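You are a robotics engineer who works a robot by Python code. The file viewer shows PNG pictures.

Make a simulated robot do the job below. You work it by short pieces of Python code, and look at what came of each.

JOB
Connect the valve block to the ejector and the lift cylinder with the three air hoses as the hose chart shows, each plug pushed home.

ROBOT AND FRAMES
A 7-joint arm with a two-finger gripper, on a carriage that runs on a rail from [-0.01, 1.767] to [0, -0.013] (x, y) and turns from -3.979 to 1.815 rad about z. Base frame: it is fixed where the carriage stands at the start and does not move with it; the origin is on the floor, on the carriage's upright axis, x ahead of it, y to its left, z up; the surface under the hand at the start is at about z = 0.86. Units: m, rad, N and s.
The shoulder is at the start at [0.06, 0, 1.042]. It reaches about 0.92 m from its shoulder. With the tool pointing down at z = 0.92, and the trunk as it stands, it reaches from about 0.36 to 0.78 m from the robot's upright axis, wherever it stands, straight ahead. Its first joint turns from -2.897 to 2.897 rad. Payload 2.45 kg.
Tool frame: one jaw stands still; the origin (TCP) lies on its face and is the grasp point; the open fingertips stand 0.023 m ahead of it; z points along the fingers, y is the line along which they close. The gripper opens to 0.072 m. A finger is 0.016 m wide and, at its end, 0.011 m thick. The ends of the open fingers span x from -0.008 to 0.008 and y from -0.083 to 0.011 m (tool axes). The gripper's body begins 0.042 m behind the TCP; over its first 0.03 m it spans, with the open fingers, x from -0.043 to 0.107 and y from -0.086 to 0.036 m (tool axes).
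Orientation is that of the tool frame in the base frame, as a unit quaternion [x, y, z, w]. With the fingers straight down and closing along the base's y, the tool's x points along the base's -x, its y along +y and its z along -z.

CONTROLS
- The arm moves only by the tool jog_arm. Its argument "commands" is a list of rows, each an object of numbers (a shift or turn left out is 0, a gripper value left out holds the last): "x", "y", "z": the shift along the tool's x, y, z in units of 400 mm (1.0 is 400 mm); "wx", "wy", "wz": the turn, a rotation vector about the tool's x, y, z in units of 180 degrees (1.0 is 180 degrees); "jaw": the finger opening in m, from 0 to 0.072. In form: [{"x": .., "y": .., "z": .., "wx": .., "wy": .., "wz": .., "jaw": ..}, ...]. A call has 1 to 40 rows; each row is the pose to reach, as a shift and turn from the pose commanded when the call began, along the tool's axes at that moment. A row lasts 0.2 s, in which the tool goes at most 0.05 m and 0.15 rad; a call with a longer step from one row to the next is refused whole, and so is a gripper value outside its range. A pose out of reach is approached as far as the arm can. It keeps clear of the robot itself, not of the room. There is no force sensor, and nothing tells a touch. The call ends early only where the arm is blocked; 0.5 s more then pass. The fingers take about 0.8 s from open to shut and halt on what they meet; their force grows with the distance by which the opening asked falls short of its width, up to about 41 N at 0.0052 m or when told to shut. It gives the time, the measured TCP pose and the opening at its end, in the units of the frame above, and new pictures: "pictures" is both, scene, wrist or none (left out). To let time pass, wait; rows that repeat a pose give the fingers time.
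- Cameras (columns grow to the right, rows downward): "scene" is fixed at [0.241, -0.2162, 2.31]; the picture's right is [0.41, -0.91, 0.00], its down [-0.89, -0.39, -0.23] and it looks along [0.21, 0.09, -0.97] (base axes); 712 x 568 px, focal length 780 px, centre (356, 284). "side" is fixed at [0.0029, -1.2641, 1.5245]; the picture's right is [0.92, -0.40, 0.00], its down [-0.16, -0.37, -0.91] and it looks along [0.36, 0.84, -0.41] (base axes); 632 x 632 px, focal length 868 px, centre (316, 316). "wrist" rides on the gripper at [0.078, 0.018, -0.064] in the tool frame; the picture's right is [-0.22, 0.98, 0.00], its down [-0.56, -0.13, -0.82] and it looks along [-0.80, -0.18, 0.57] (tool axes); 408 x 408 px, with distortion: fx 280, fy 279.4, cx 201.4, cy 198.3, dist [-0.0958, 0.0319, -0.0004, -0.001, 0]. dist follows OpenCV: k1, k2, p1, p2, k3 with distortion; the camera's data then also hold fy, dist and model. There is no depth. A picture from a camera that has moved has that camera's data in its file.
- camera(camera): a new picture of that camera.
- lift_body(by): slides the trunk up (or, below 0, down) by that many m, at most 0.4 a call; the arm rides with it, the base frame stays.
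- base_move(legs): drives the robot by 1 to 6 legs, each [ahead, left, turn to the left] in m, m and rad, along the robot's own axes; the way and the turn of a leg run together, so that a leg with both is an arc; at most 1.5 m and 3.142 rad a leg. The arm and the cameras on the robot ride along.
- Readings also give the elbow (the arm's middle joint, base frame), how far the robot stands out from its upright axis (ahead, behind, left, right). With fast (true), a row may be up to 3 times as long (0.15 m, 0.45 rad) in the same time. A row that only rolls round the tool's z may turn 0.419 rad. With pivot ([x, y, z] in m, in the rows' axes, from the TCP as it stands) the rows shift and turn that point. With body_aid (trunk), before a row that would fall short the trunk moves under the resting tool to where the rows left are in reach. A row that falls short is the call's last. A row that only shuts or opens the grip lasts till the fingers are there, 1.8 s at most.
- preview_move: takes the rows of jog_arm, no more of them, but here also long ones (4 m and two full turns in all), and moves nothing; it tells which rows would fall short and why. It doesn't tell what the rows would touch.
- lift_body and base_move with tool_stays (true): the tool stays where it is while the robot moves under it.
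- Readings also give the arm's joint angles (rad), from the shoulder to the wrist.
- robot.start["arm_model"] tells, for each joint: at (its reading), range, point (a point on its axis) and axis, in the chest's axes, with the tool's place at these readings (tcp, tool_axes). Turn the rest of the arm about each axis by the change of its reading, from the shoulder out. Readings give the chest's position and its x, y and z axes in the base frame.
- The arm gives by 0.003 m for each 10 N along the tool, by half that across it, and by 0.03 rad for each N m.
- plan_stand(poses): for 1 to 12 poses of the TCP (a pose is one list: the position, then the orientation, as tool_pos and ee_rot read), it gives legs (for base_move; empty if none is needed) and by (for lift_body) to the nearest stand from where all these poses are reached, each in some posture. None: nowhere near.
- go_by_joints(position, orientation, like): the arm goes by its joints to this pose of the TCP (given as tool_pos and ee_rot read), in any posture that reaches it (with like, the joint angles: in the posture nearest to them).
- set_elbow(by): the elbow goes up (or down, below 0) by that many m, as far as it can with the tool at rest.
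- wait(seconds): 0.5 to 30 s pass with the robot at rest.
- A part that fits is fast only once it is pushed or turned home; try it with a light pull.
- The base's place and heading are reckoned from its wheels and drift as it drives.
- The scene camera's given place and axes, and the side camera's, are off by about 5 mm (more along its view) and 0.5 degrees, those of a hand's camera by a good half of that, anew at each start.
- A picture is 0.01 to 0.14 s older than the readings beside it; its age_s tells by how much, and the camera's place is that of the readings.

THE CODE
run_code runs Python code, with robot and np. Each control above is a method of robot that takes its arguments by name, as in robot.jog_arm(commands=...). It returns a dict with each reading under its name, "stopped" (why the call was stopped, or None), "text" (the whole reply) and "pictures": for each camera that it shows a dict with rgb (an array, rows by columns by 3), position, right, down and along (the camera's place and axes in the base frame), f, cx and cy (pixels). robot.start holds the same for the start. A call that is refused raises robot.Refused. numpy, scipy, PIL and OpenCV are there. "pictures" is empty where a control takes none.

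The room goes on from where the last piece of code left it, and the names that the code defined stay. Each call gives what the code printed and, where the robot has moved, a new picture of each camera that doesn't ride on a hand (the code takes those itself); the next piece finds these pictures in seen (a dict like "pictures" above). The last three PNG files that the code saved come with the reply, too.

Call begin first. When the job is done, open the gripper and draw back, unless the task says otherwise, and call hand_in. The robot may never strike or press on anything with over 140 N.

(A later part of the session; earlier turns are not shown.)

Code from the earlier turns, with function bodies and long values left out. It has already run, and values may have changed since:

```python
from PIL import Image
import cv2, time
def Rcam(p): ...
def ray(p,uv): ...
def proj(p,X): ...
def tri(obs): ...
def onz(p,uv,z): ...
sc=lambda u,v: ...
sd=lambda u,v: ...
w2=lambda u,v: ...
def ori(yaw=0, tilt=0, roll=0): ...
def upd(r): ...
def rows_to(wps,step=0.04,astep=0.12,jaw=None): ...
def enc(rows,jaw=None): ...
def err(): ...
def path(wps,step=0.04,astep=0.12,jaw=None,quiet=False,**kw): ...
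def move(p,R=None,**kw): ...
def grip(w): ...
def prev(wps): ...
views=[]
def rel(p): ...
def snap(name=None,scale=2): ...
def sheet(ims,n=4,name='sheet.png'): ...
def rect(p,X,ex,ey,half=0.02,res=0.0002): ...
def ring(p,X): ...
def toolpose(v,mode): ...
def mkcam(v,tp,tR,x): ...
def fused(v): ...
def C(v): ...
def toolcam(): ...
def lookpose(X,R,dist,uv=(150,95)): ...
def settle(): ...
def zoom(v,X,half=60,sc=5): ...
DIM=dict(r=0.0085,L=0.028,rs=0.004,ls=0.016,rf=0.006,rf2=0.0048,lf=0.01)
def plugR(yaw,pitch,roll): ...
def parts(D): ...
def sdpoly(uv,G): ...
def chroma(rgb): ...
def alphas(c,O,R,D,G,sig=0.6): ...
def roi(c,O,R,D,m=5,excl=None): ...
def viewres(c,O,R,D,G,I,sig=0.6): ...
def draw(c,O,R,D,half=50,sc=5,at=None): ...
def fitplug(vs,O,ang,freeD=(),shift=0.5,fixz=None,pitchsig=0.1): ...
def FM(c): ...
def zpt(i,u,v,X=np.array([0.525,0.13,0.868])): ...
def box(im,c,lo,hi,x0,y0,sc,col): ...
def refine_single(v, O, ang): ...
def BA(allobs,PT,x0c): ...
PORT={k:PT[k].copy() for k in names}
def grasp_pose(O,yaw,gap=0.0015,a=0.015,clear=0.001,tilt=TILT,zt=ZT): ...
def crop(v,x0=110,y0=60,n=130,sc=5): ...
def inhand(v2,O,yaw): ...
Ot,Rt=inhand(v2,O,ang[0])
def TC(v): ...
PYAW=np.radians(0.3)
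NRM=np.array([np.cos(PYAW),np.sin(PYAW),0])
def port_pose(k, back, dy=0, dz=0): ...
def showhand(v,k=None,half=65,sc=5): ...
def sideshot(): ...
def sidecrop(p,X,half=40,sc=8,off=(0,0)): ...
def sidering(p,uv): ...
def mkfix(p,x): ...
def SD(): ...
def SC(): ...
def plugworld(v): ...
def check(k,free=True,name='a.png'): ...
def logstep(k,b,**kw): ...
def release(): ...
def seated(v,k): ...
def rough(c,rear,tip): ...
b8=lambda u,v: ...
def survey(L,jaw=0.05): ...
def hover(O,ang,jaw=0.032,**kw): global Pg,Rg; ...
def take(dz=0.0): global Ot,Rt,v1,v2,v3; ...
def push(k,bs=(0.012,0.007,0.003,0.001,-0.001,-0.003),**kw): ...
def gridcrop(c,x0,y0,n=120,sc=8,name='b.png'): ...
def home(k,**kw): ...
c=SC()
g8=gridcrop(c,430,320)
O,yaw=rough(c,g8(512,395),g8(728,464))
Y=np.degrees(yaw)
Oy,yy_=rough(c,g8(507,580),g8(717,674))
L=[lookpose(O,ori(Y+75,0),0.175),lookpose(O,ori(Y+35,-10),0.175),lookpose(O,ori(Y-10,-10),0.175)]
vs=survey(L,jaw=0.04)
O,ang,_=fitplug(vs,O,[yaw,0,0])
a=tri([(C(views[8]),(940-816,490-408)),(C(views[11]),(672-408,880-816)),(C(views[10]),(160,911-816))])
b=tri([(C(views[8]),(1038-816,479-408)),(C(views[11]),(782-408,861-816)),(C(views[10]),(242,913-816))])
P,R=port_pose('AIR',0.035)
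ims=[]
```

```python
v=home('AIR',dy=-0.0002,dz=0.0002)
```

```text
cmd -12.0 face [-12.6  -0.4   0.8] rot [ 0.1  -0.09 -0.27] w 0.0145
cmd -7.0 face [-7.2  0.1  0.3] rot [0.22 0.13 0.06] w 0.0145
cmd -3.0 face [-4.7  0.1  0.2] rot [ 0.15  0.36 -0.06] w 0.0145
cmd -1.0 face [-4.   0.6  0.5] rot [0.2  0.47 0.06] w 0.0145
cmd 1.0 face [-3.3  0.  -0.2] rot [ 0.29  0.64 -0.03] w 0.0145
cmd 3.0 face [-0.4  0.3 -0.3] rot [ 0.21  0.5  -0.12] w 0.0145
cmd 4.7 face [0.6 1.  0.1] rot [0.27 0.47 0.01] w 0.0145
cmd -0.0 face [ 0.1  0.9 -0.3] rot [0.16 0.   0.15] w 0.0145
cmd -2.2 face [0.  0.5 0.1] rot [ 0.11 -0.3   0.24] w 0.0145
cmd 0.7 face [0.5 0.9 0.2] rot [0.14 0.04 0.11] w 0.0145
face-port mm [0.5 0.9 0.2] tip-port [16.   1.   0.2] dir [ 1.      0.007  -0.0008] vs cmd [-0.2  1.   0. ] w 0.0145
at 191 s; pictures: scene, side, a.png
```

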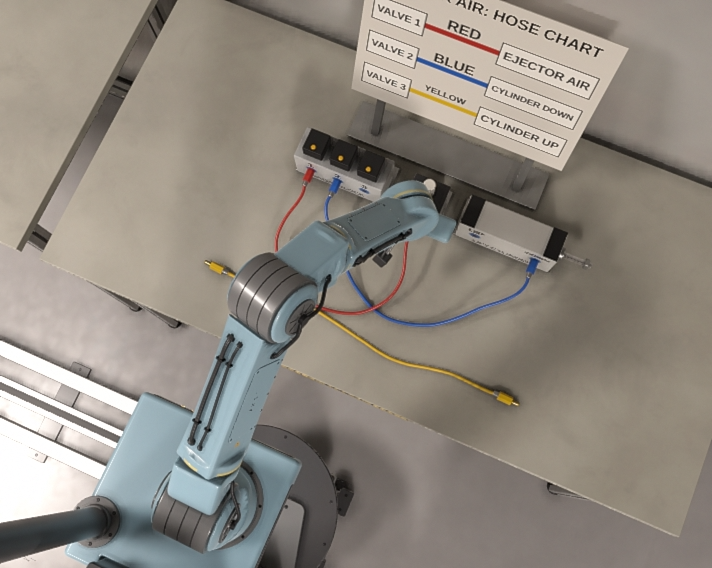

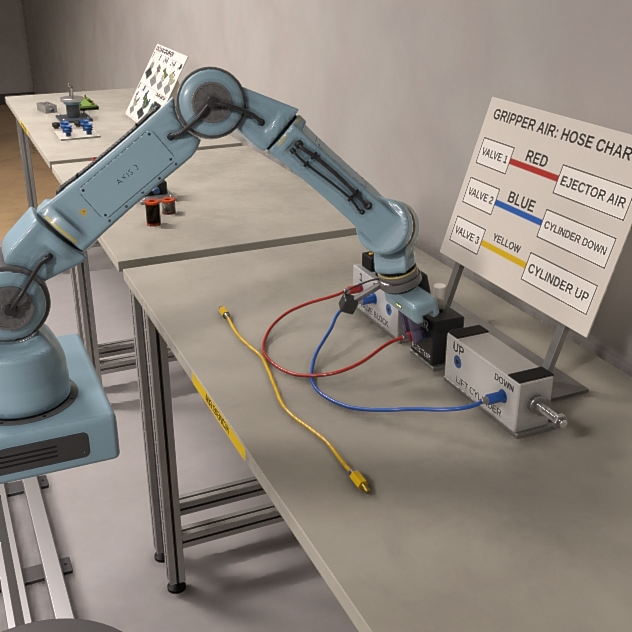

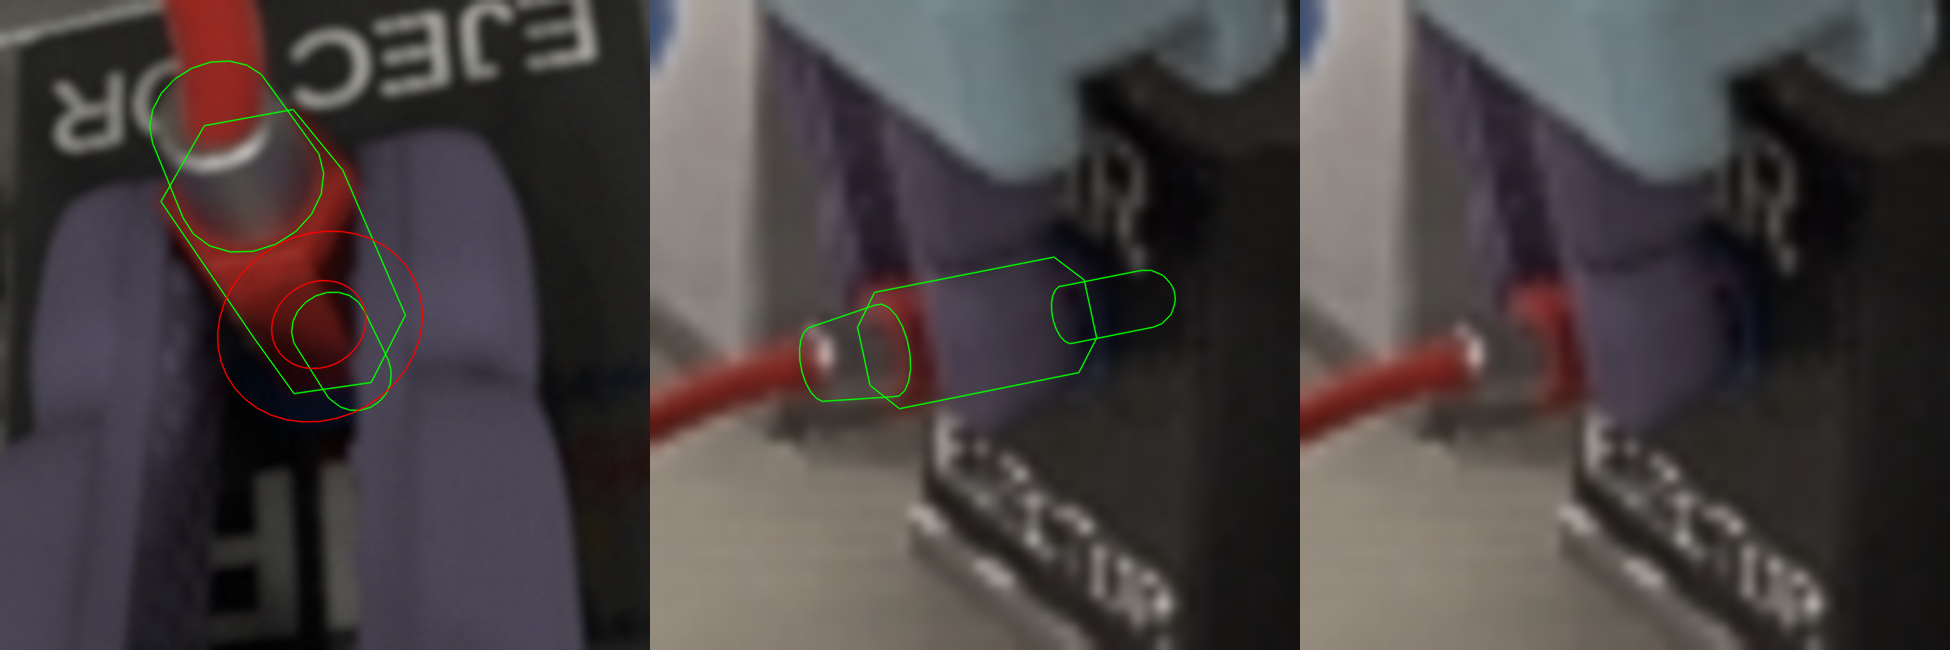

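```python
release();settle();v=snap()
c=SD();sheet([seated(v,'AIR'),draw(c,PORT['AIR']+NRM*0.0005,plugR(PYAW,0,0),DIM,25,12)],2,'a.png')
c=SC();g8=gridcrop(c,180,210)
```

```text
w 0.026 err [-0.4  2.2  0.2] [0.18 0.02 0.07] None
t 192.8 p [ 0.6627 -0.1181  0.9603] err mm [-0.4  0.4  0.3] deg [0.07 0.02 0.06] w 0.0266
t 193.7 p [ 0.6283 -0.1169  0.9901] err mm [0.2 1.6 0.1] deg [0.07 0.02 0.06] w 0.0266
at 194 s; pictures: scene, side, a.png, b.png
```

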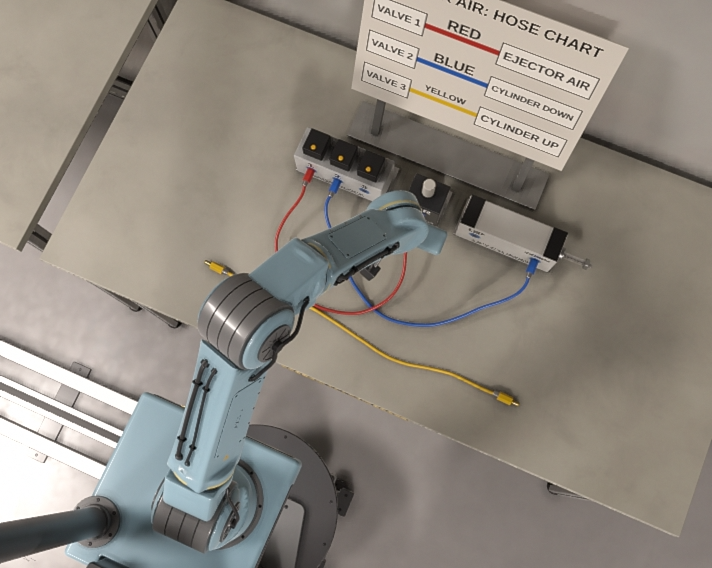

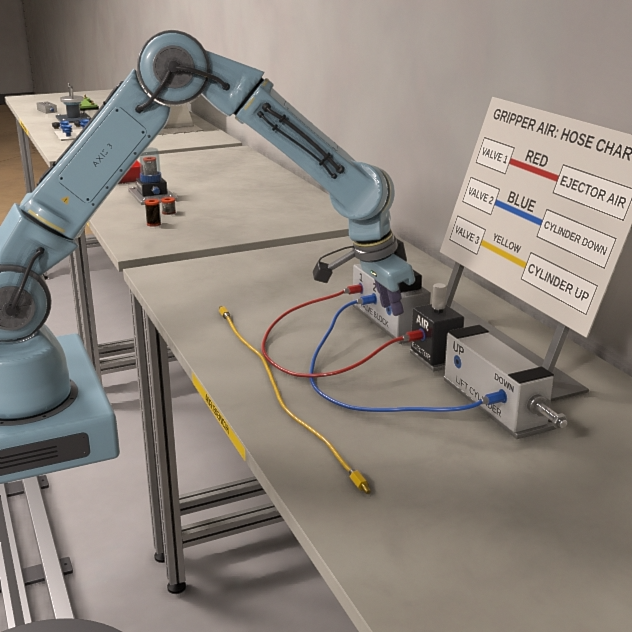

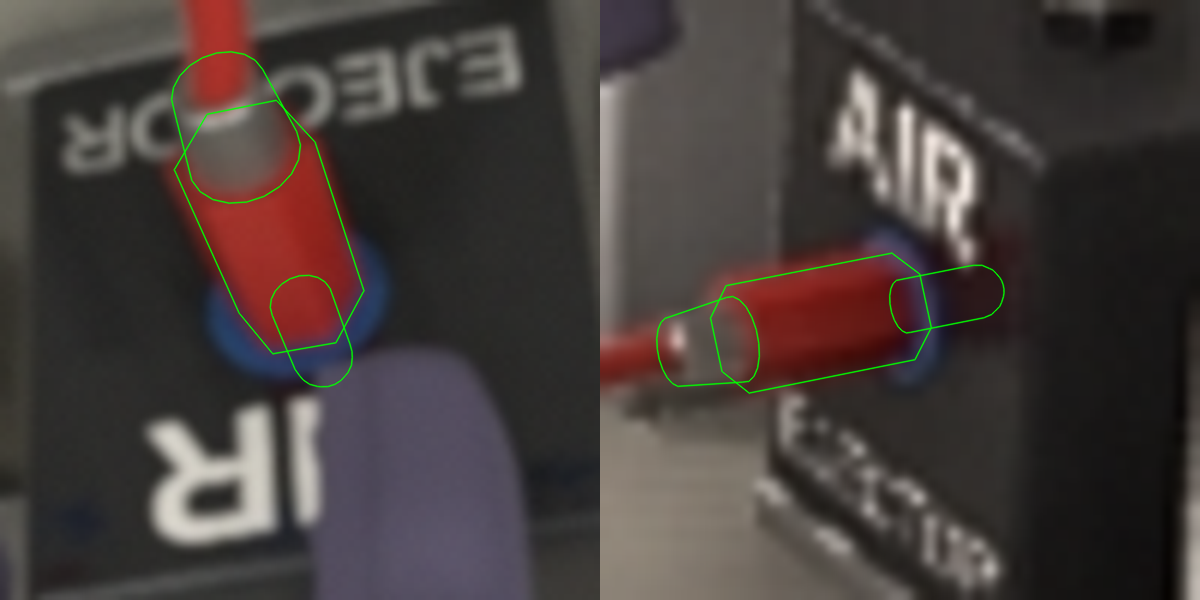

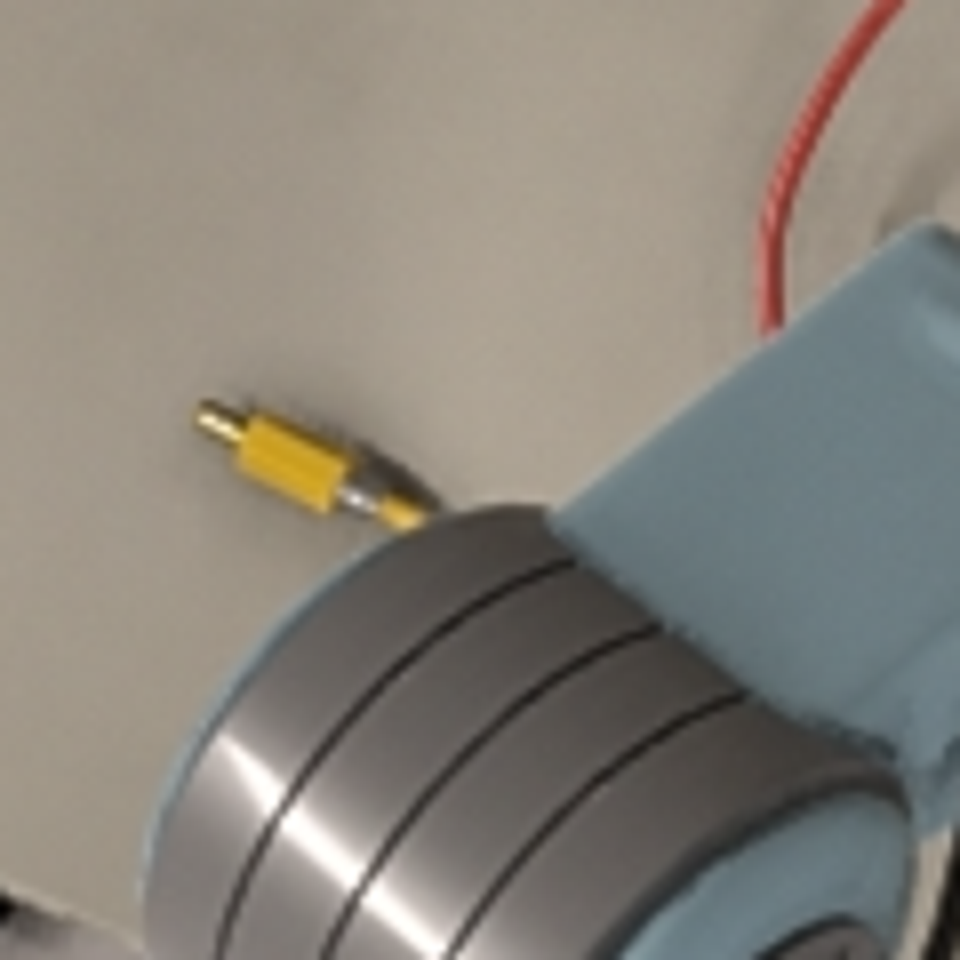

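```python
O,yaw=rough(c,g8(380,505),g8(195,410));Y=np.degrees(yaw);print(O,Y)
L=[lookpose(O,ori(Y-75,0),0.175),lookpose(O,ori(Y-30,-15),0.175),lookpose(O,ori(Y+15,-10),0.175)]
print([l[0] for l in L])
move((0.5,0.13,1.01),ori(0,5),jaw=0.04);prev(L)
vs=survey(L,jaw=0.04)
O,ang,_=fitplug(vs,O,[yaw,0,0])
v=hover(O,ang,jaw=0.028)
```

```text
[0.4505 0.2014 0.8665] 86.23426996775225
[array([0.4405, 0.2303, 0.9429]), array([0.4341, 0.2313, 0.9414]), array([0.4191, 0.2045, 0.9425])]
t 196.3 p [0.5007 0.1287 1.0096] err mm [ 0.7 -1.3 -0.4] deg [-0.11 -0.04 -0.  ] w 0.0404
every row is in reach
t 197.6 p [0.4391 0.2305 0.9438] err mm [-1.4  0.2  0.9] deg [-0.23 -0.02  0.02] w 0.0404
t 200.0 p [0.4353 0.232  0.9419] err mm [1.2 0.7 0.5] deg [0.17 0.1  0.23] w 0.0404
t 202.2 p [0.4204 0.2064 0.943 ] err mm [1.3 1.9 0.5] deg [ 0.29  0.11 -0.08] w 0.0404
O [0.4499 0.2019 0.8663] ypr [86.1 -1.4  1.8] {} shifts [-0.1 -0.2 -0.  -0.  -0.1  0.1]
t 204.2 p [0.44   0.1842 0.9317] err mm [0.4 1.6 1.4] deg [ 0.04 -0.05 -0.12] w 0.0284
t 205.0 p [0.4387 0.1832 0.9045] err mm [-0.9  0.6  1.2] deg [ 0.03 -0.06 -0.03] w 0.0284
pose vs cmd [array([-1.3,  0.5,  1.1]), array([-0.4,  1.1,  0.9])]
at 205 s; pictures: scene, side, fit.png, a.png
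```

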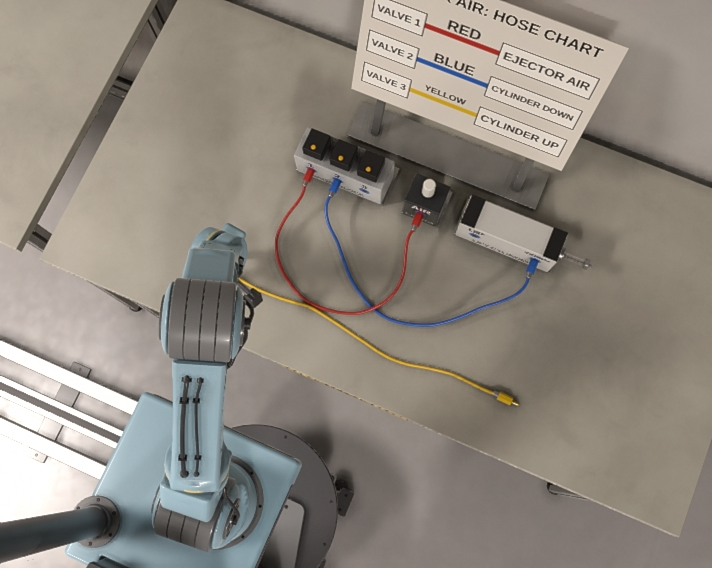

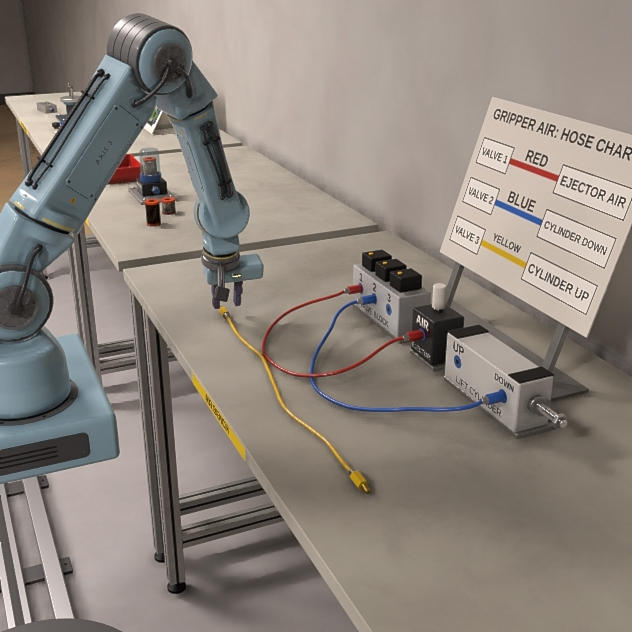

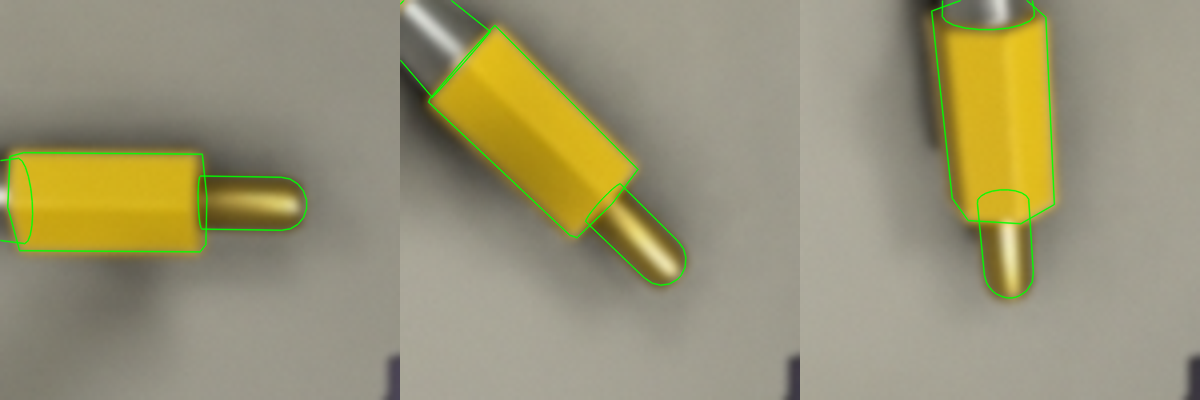

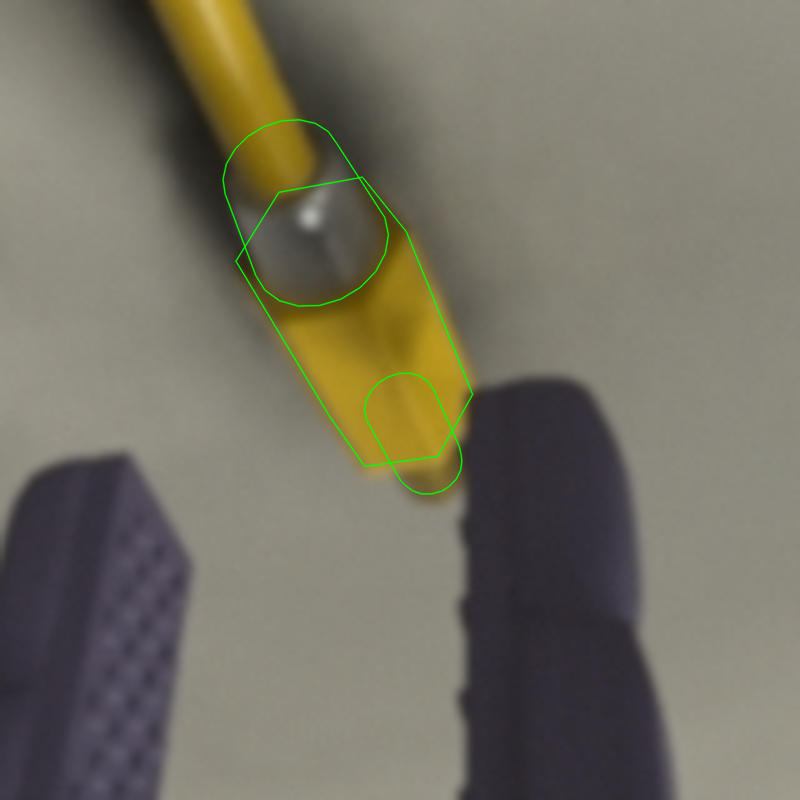

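```python
take(-0.0002)
a=np.array(Image.fromarray(SD()['rgb']).crop((215,290,335,410)).resize((720,720),Image.BICUBIC));b=np.array(Image.fromarray(SC()['rgb']).crop((250,240,370,360)).resize((720,720),Image.BICUBIC));sheet([a,b],2,'b.png')
```

```text
t 206.4 p [0.4405 0.1834 0.8862] err mm [0.9 0.8 1.1] deg [ 0.05  0.11 -0.1 ] w 0.0284
pose vs cmd [array([1. , 0.9, 1.3]), array([-2.1,  0. ,  0.2])]
w 0.0199 err [1.  0.9 1.4] [0.13 0.01 0.06] None
w 0.0144 err [1.1 0.9 1.4] [0.13 0.01 0.06] None
Ot [-0.014  -0.0072  0.0238] [-0.9658  0.      0.2591]
t 209.8 p [0.4403 0.1842 0.9161] err mm [0.7 1.6 0.8] deg [0.13 0.01 0.06] w 0.0144
at 210 s; pictures: scene, side, a.png, b.png
```

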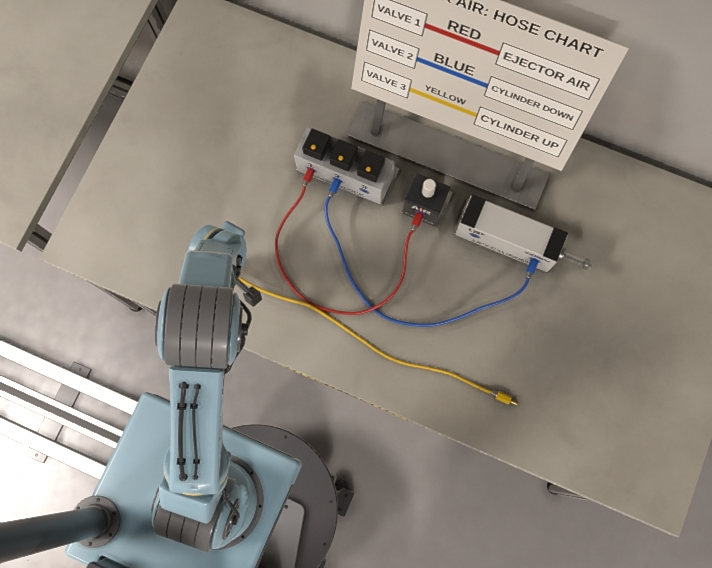

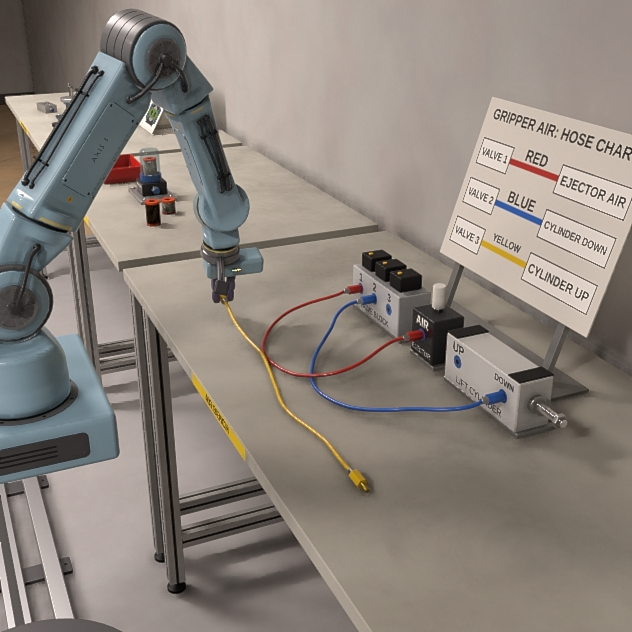

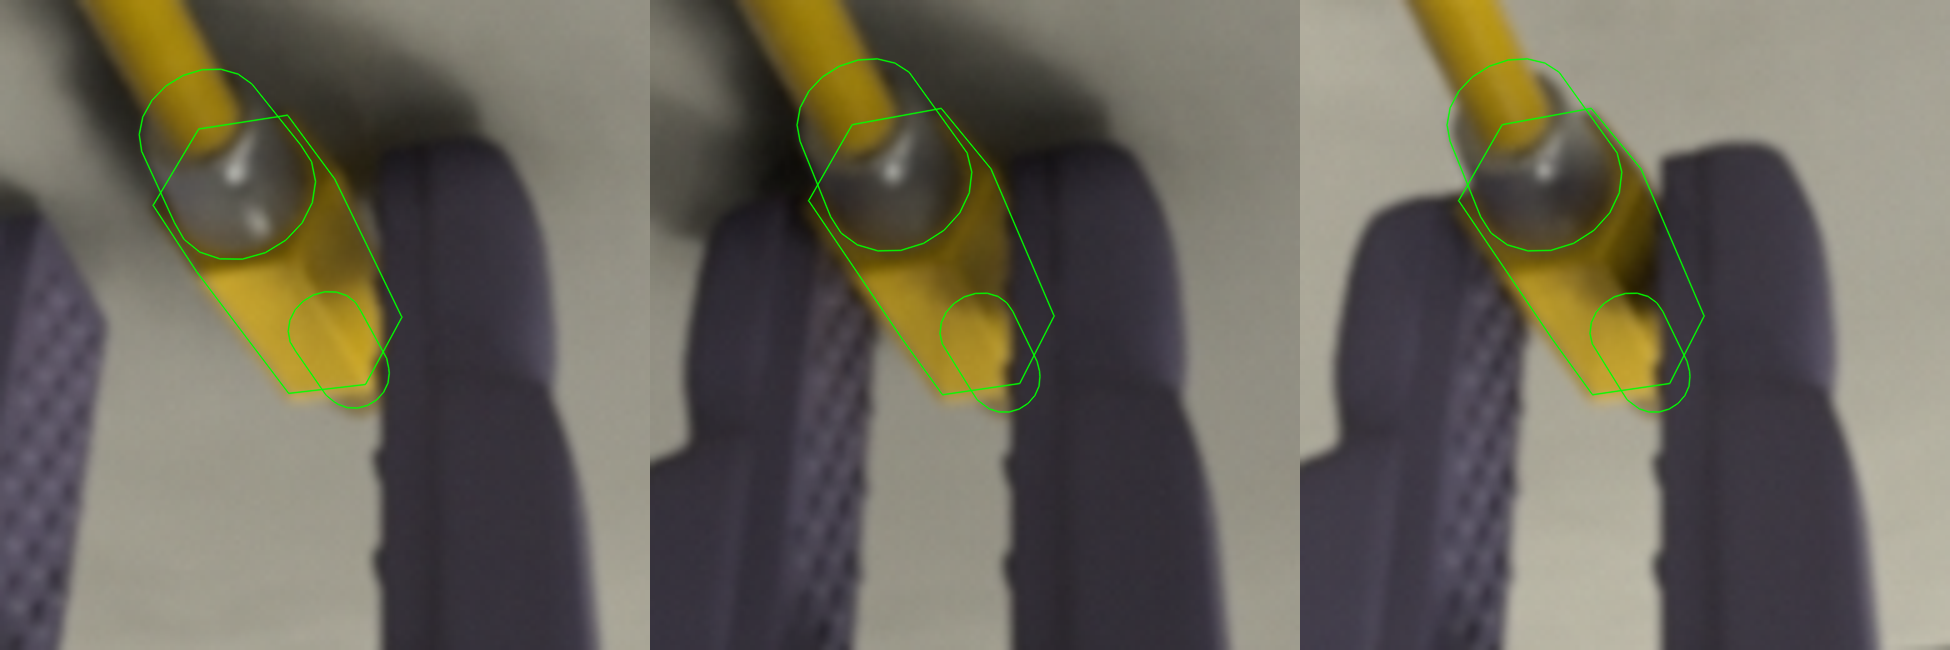

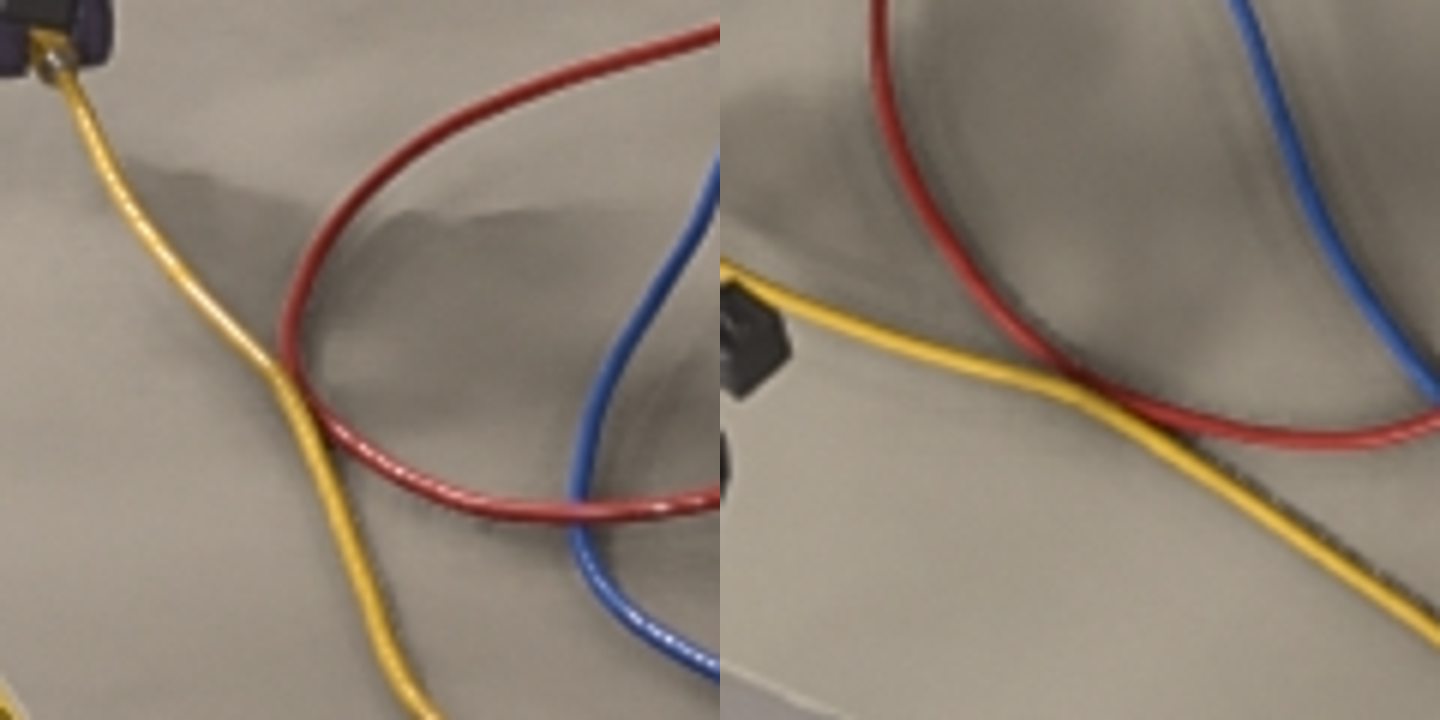

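```python
Ot[2]-=0.0004
P,R=port_pose('V3',0.035)
path([(np.array([0.46,0.17,0.99]),ori(75,15)),(np.array([0.55,0.09,1.0]),ori(40,15)),(P+[-0.012,0,0.045],R),(P,R)],step=0.025,astep=0.1)
move(*port_pose('V3',0.0185),step=0.008);v=check('V3')
```

```text
t 214.7 p [ 0.6338 -0.0065  0.9321] err mm [-1.4  1.   1.2] deg [ 0.2  -0.16 -0.04] w 0.0144
t 215.7 p [ 0.6519 -0.0068  0.9305] err mm [ 0.2  0.6 -0.4] deg [ 0.07 -0.04  0.06] w 0.0144
face-port mm [-18.8   0.4  -0.3] tip-port [-3.3  0.5 -0.3] dir [1.     0.0047 0.001 ] vs cmd [-0.4  0.5 -0.3] w 0.0144
at 216 s; pictures: scene, side, a.png
```

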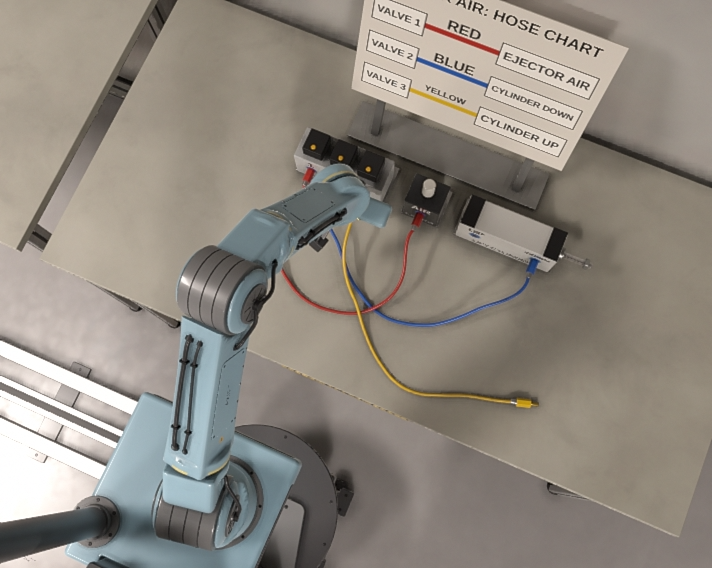

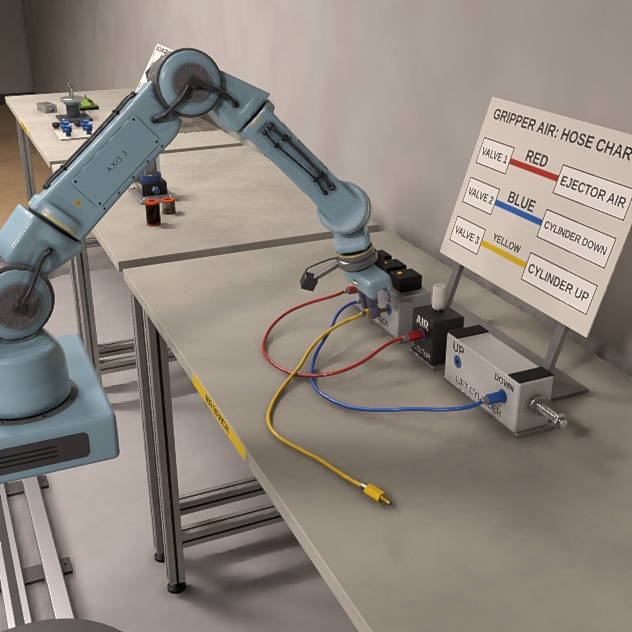

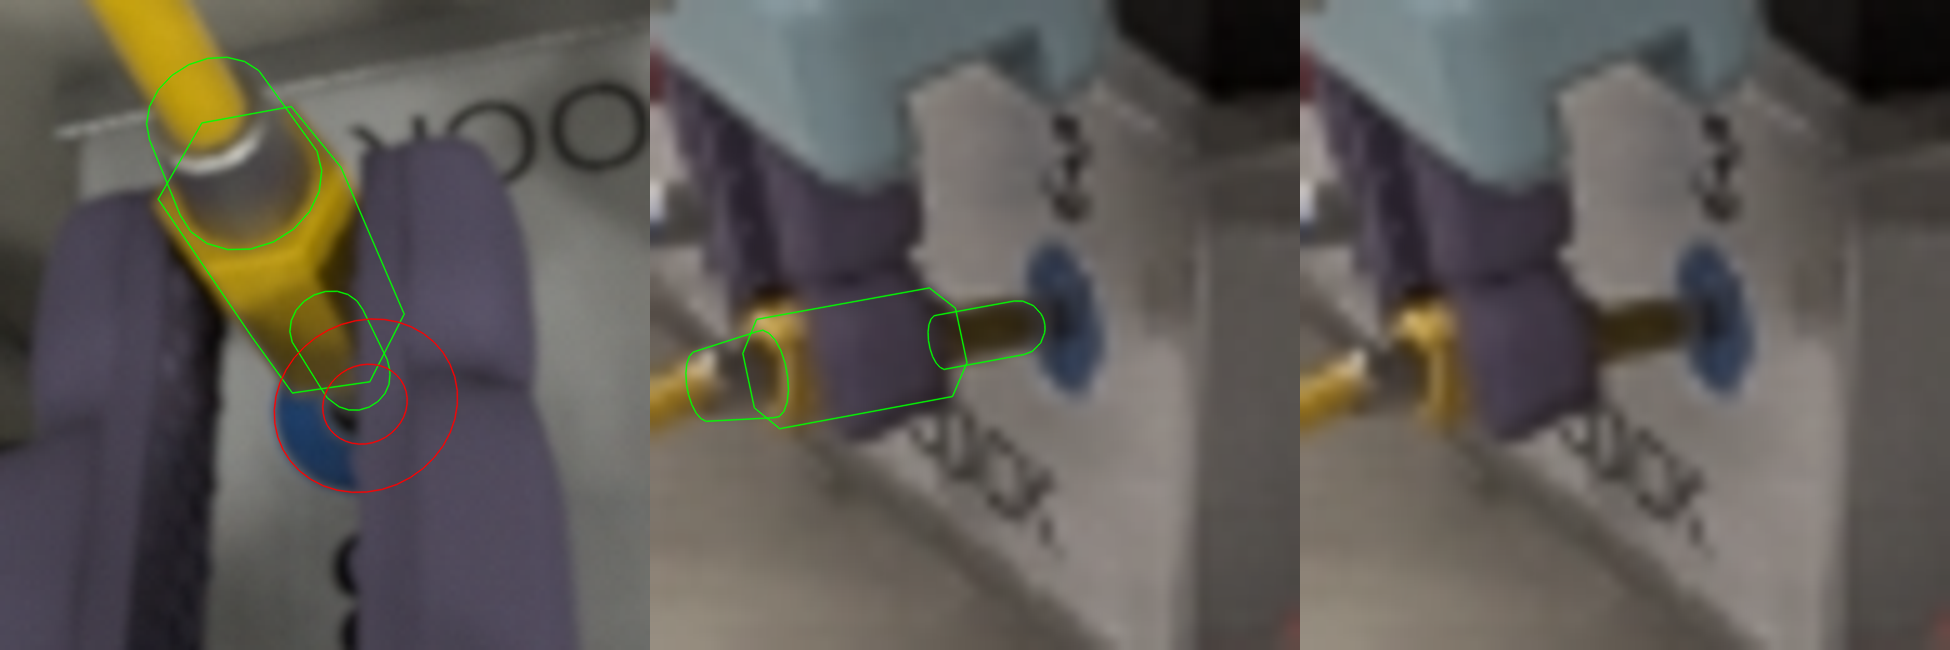

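```python
v=home('V3')
```

```text
cmd -12.0 face [-13.7  -0.2  -0.2] rot [ 0.18 -0.09 -0.1 ] w 0.0144
cmd -7.0 face [-8.4 -0.1  0.1] rot [ 0.05  0.05 -0.25] w 0.0144
cmd -3.0 face [-6.4  0.2 -0.6] rot [ 0.14  0.25 -0.28] w 0.0144
cmd -1.0 face [-3.5  0.  -0.1] rot [ 0.11  0.35 -0.32] w 0.0144
cmd 1.0 face [-3.9 -0.2  0.6] rot [ 0.19  0.55 -0.33] w 0.0144
cmd 3.0 face [-0.3  0.2  0.4] rot [ 0.13  0.37 -0.3 ] w 0.0144
cmd 4.7 face [ 1.  -1.1 -0.8] rot [ 0.21  0.43 -0.37] w 0.0144
cmd -0.0 face [ 0.3 -0.2 -0.3] rot [ 0.06 -0.1  -0.13] w 0.0144
cmd -2.2 face [ 0.2 -0.2  0.1] rot [ 0.1  -0.48 -0.05] w 0.0144
cmd 0.7 face [ 0.8 -0.7  0.3] rot [ 0.11 -0.24 -0.18] w 0.0144
face-port mm [ 0.8 -0.7  0.3] tip-port [16.3 -0.6  0.3] dir [1.     0.0023 0.004 ] vs cmd [ 0.1 -0.6  0.2] w 0.0144
at 228 s; pictures: scene, side, a.png
```

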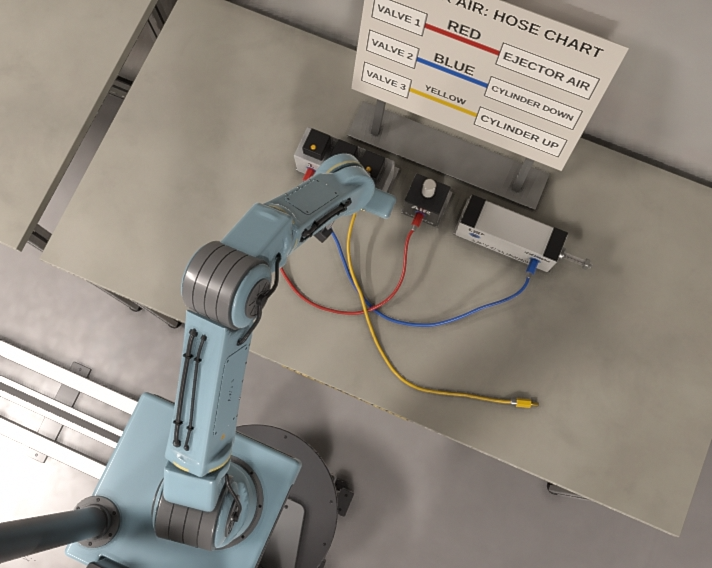

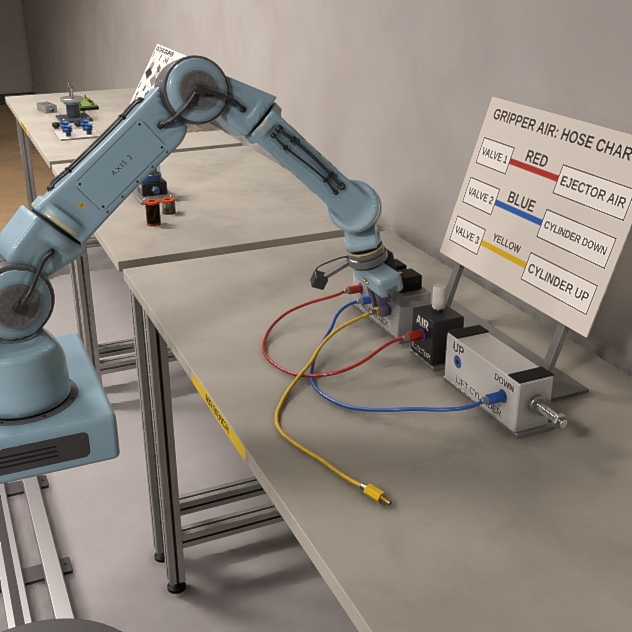

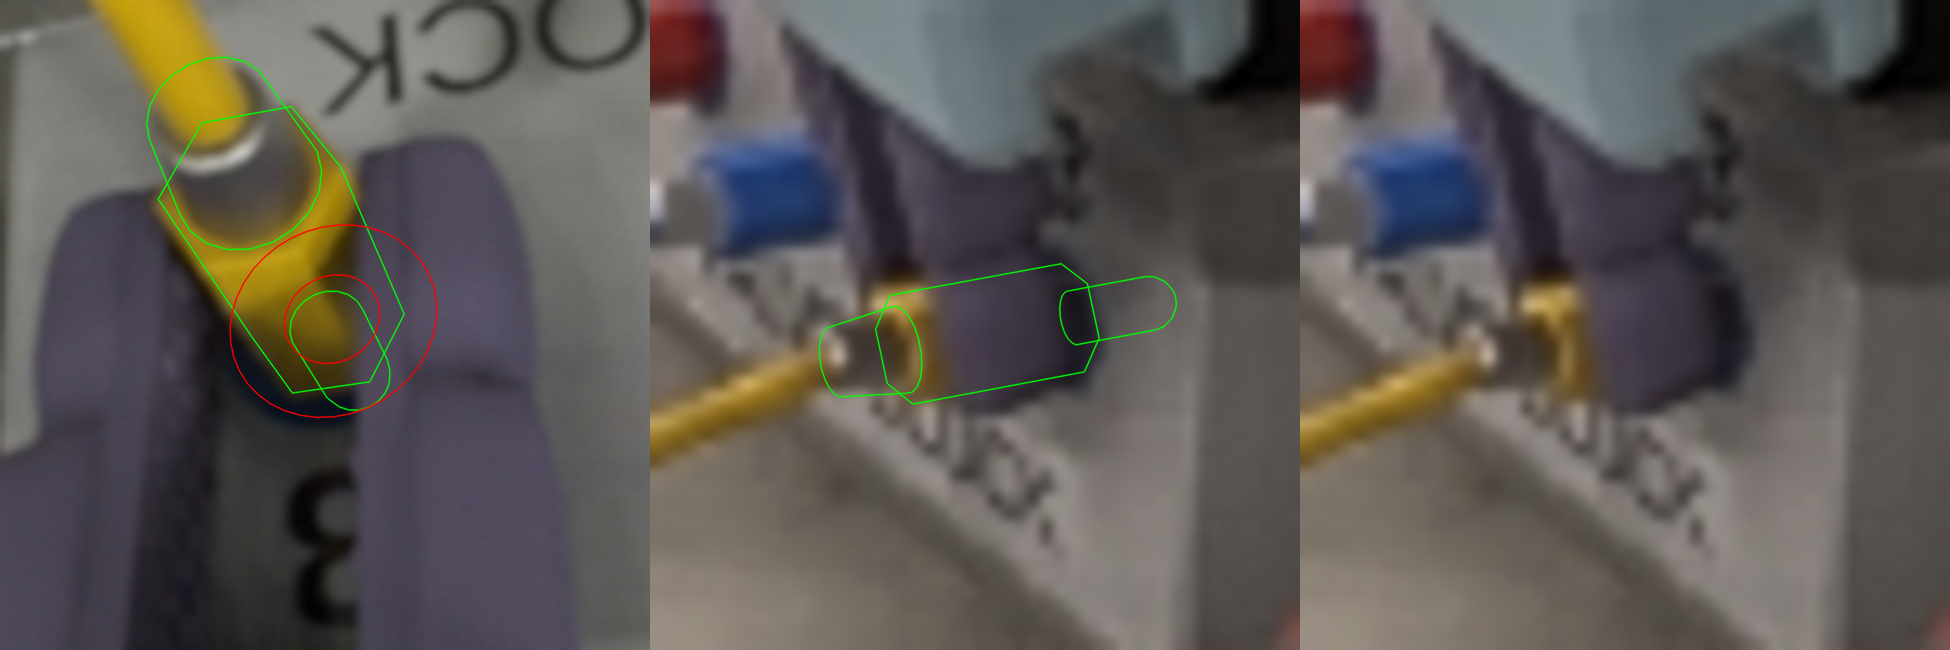

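```python
release();settle();v=snap()
c=SD();sheet([seated(v,'V3'),draw(c,PORT['V3']+NRM*0.0005,plugR(PYAW,0,0),DIM,25,12)],2,'a.png')
c=SC();g8=gridcrop(c,450,340)
```

```text
w 0.0265 err [-0.3 -0.2 -0.2] [ 0.2  -0.27 -0.04] None
t 230.1 p [ 0.6627 -0.0035  0.9604] err mm [-0.4 -0.2  0.5] deg [ 0.08 -0.27 -0.06] w 0.0265
t 231.0 p [ 0.628  -0.0026  0.9908] err mm [-0.1  0.7  0.9] deg [ 0.1  -0.27 -0.17] w 0.0265
at 231 s; pictures: scene, side, a.png, b.png
```

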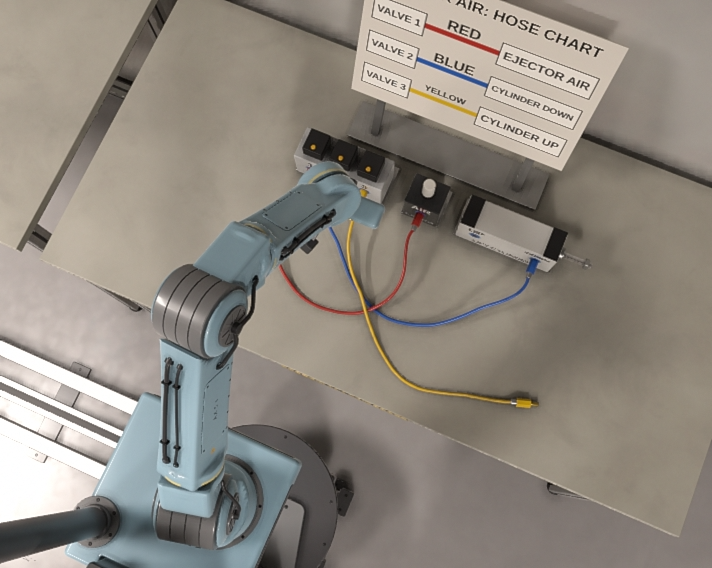

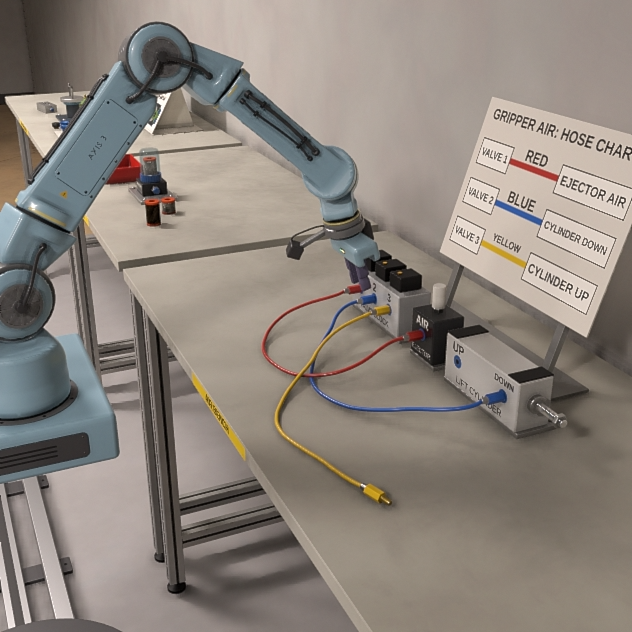

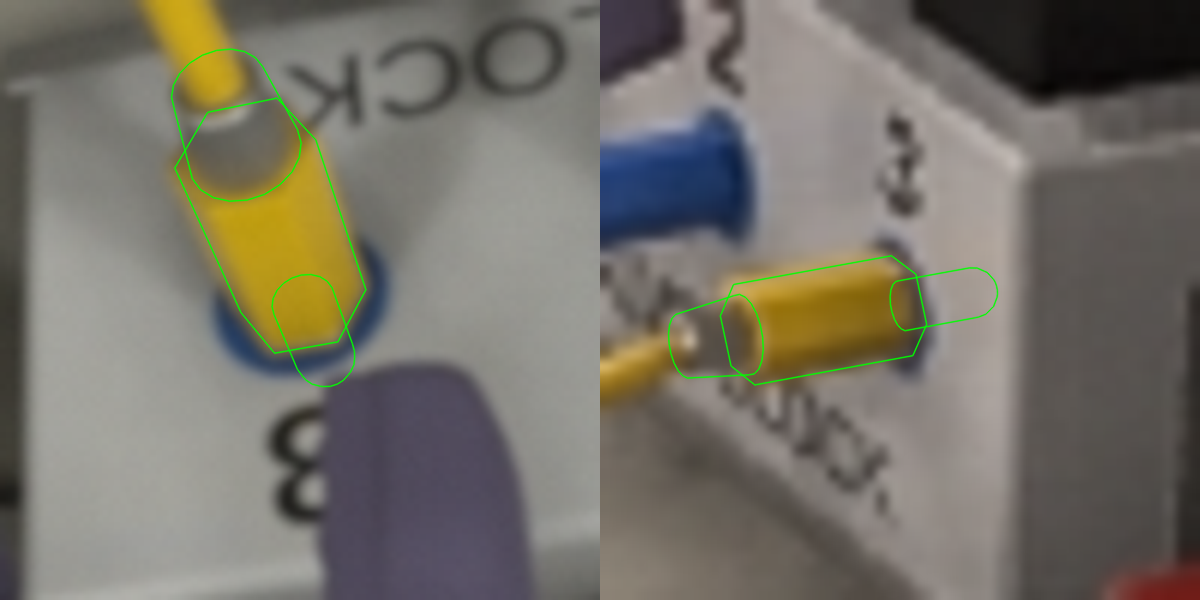

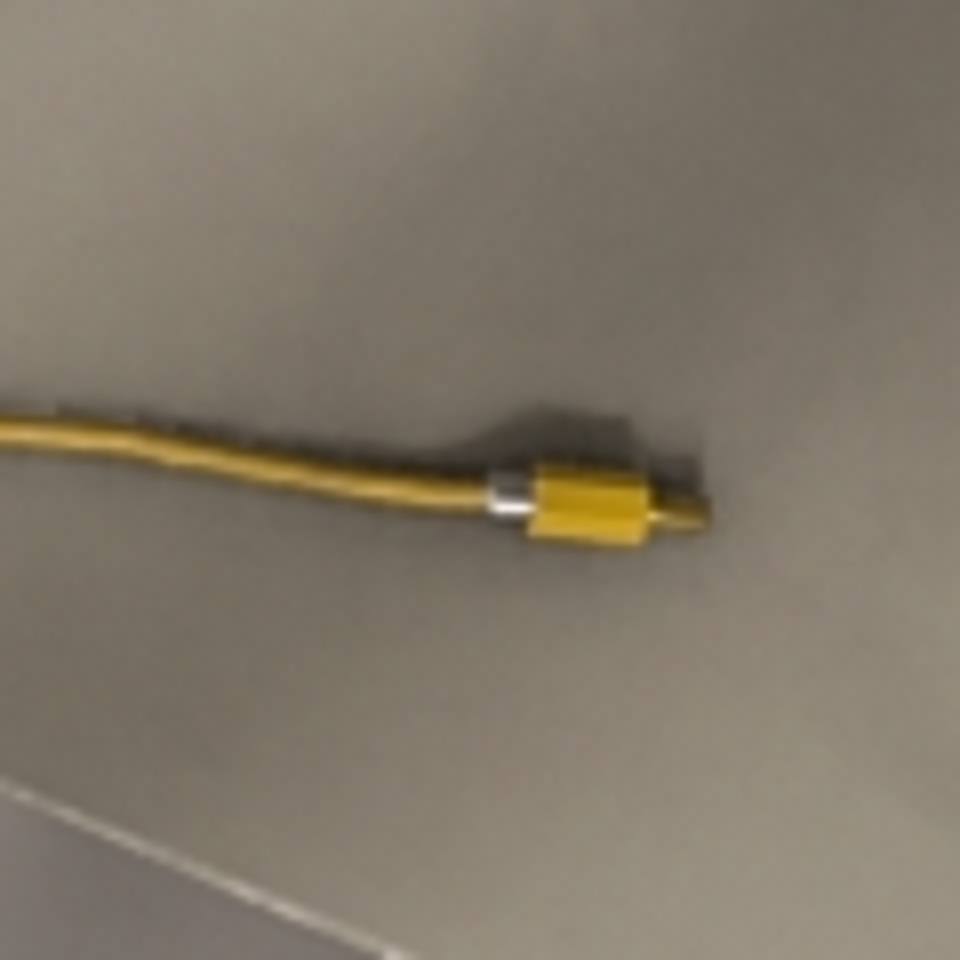

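```python
O,yaw=rough(c,g8(490,494),g8(714,515));Y=np.degrees(yaw);print(O,Y)
L=[lookpose(O,ori(Y+75,0),0.175),lookpose(O,ori(Y+35,-10),0.175),lookpose(O,ori(Y-10,-10),0.175)]
print([l[0] for l in L])
move((0.5,-0.35,1.0),ori(0,5),jaw=0.04);prev(L)
vs=survey(L,jaw=0.04)
O,ang,_=fitplug(vs,O,[yaw,0,0])
v=hover(O,ang,jaw=0.028)
```

```text
[ 0.4492 -0.4533  0.8665] -71.6880021741254
[array([ 0.4432, -0.4233,  0.9429]), array([ 0.4745, -0.4345,  0.9425]), array([ 0.4804, -0.4579,  0.9425])]
t 233.9 p [ 0.499  -0.3487  1.    ] err mm [-1.   1.3  0. ] deg [ 0.36 -0.04 -0.33] w 0.0404
every row is in reach
t 235.0 p [ 0.4418 -0.4216  0.9416] err mm [-1.4  1.7 -1.3] deg [-0.    0.11  0.01] w 0.0404
t 237.1 p [ 0.4741 -0.433   0.9415] err mm [-0.4  1.5 -1. ] deg [ 0.22  0.22 -0.44] w 0.0404
t 239.3 p [ 0.4799 -0.4569  0.9421] err mm [-0.5  1.  -0.4] deg [ 0.24  0.14 -0.4 ] w 0.0404
O [ 0.4492 -0.4542  0.8668] ypr [-72.    0.1   2.1] {} shifts [-0.3  0.1 -0.1 -0.5  0.6  0. ]
t 241.1 p [ 0.4507 -0.4318  0.9318] err mm [-0.9  0.6  1.5] deg [ 0.28  0.02 -0.09] w 0.0285
t 241.8 p [ 0.4509 -0.4327  0.9015] err mm [-0.7 -0.3 -1.8] deg [ 0.25  0.17 -0.18] w 0.0285
pose vs cmd [array([-0.8, -0.1, -1.5]), array([ 0.1, -0. , -1. ])]
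at 242 s; pictures: scene, side, fit.png, a.png
```

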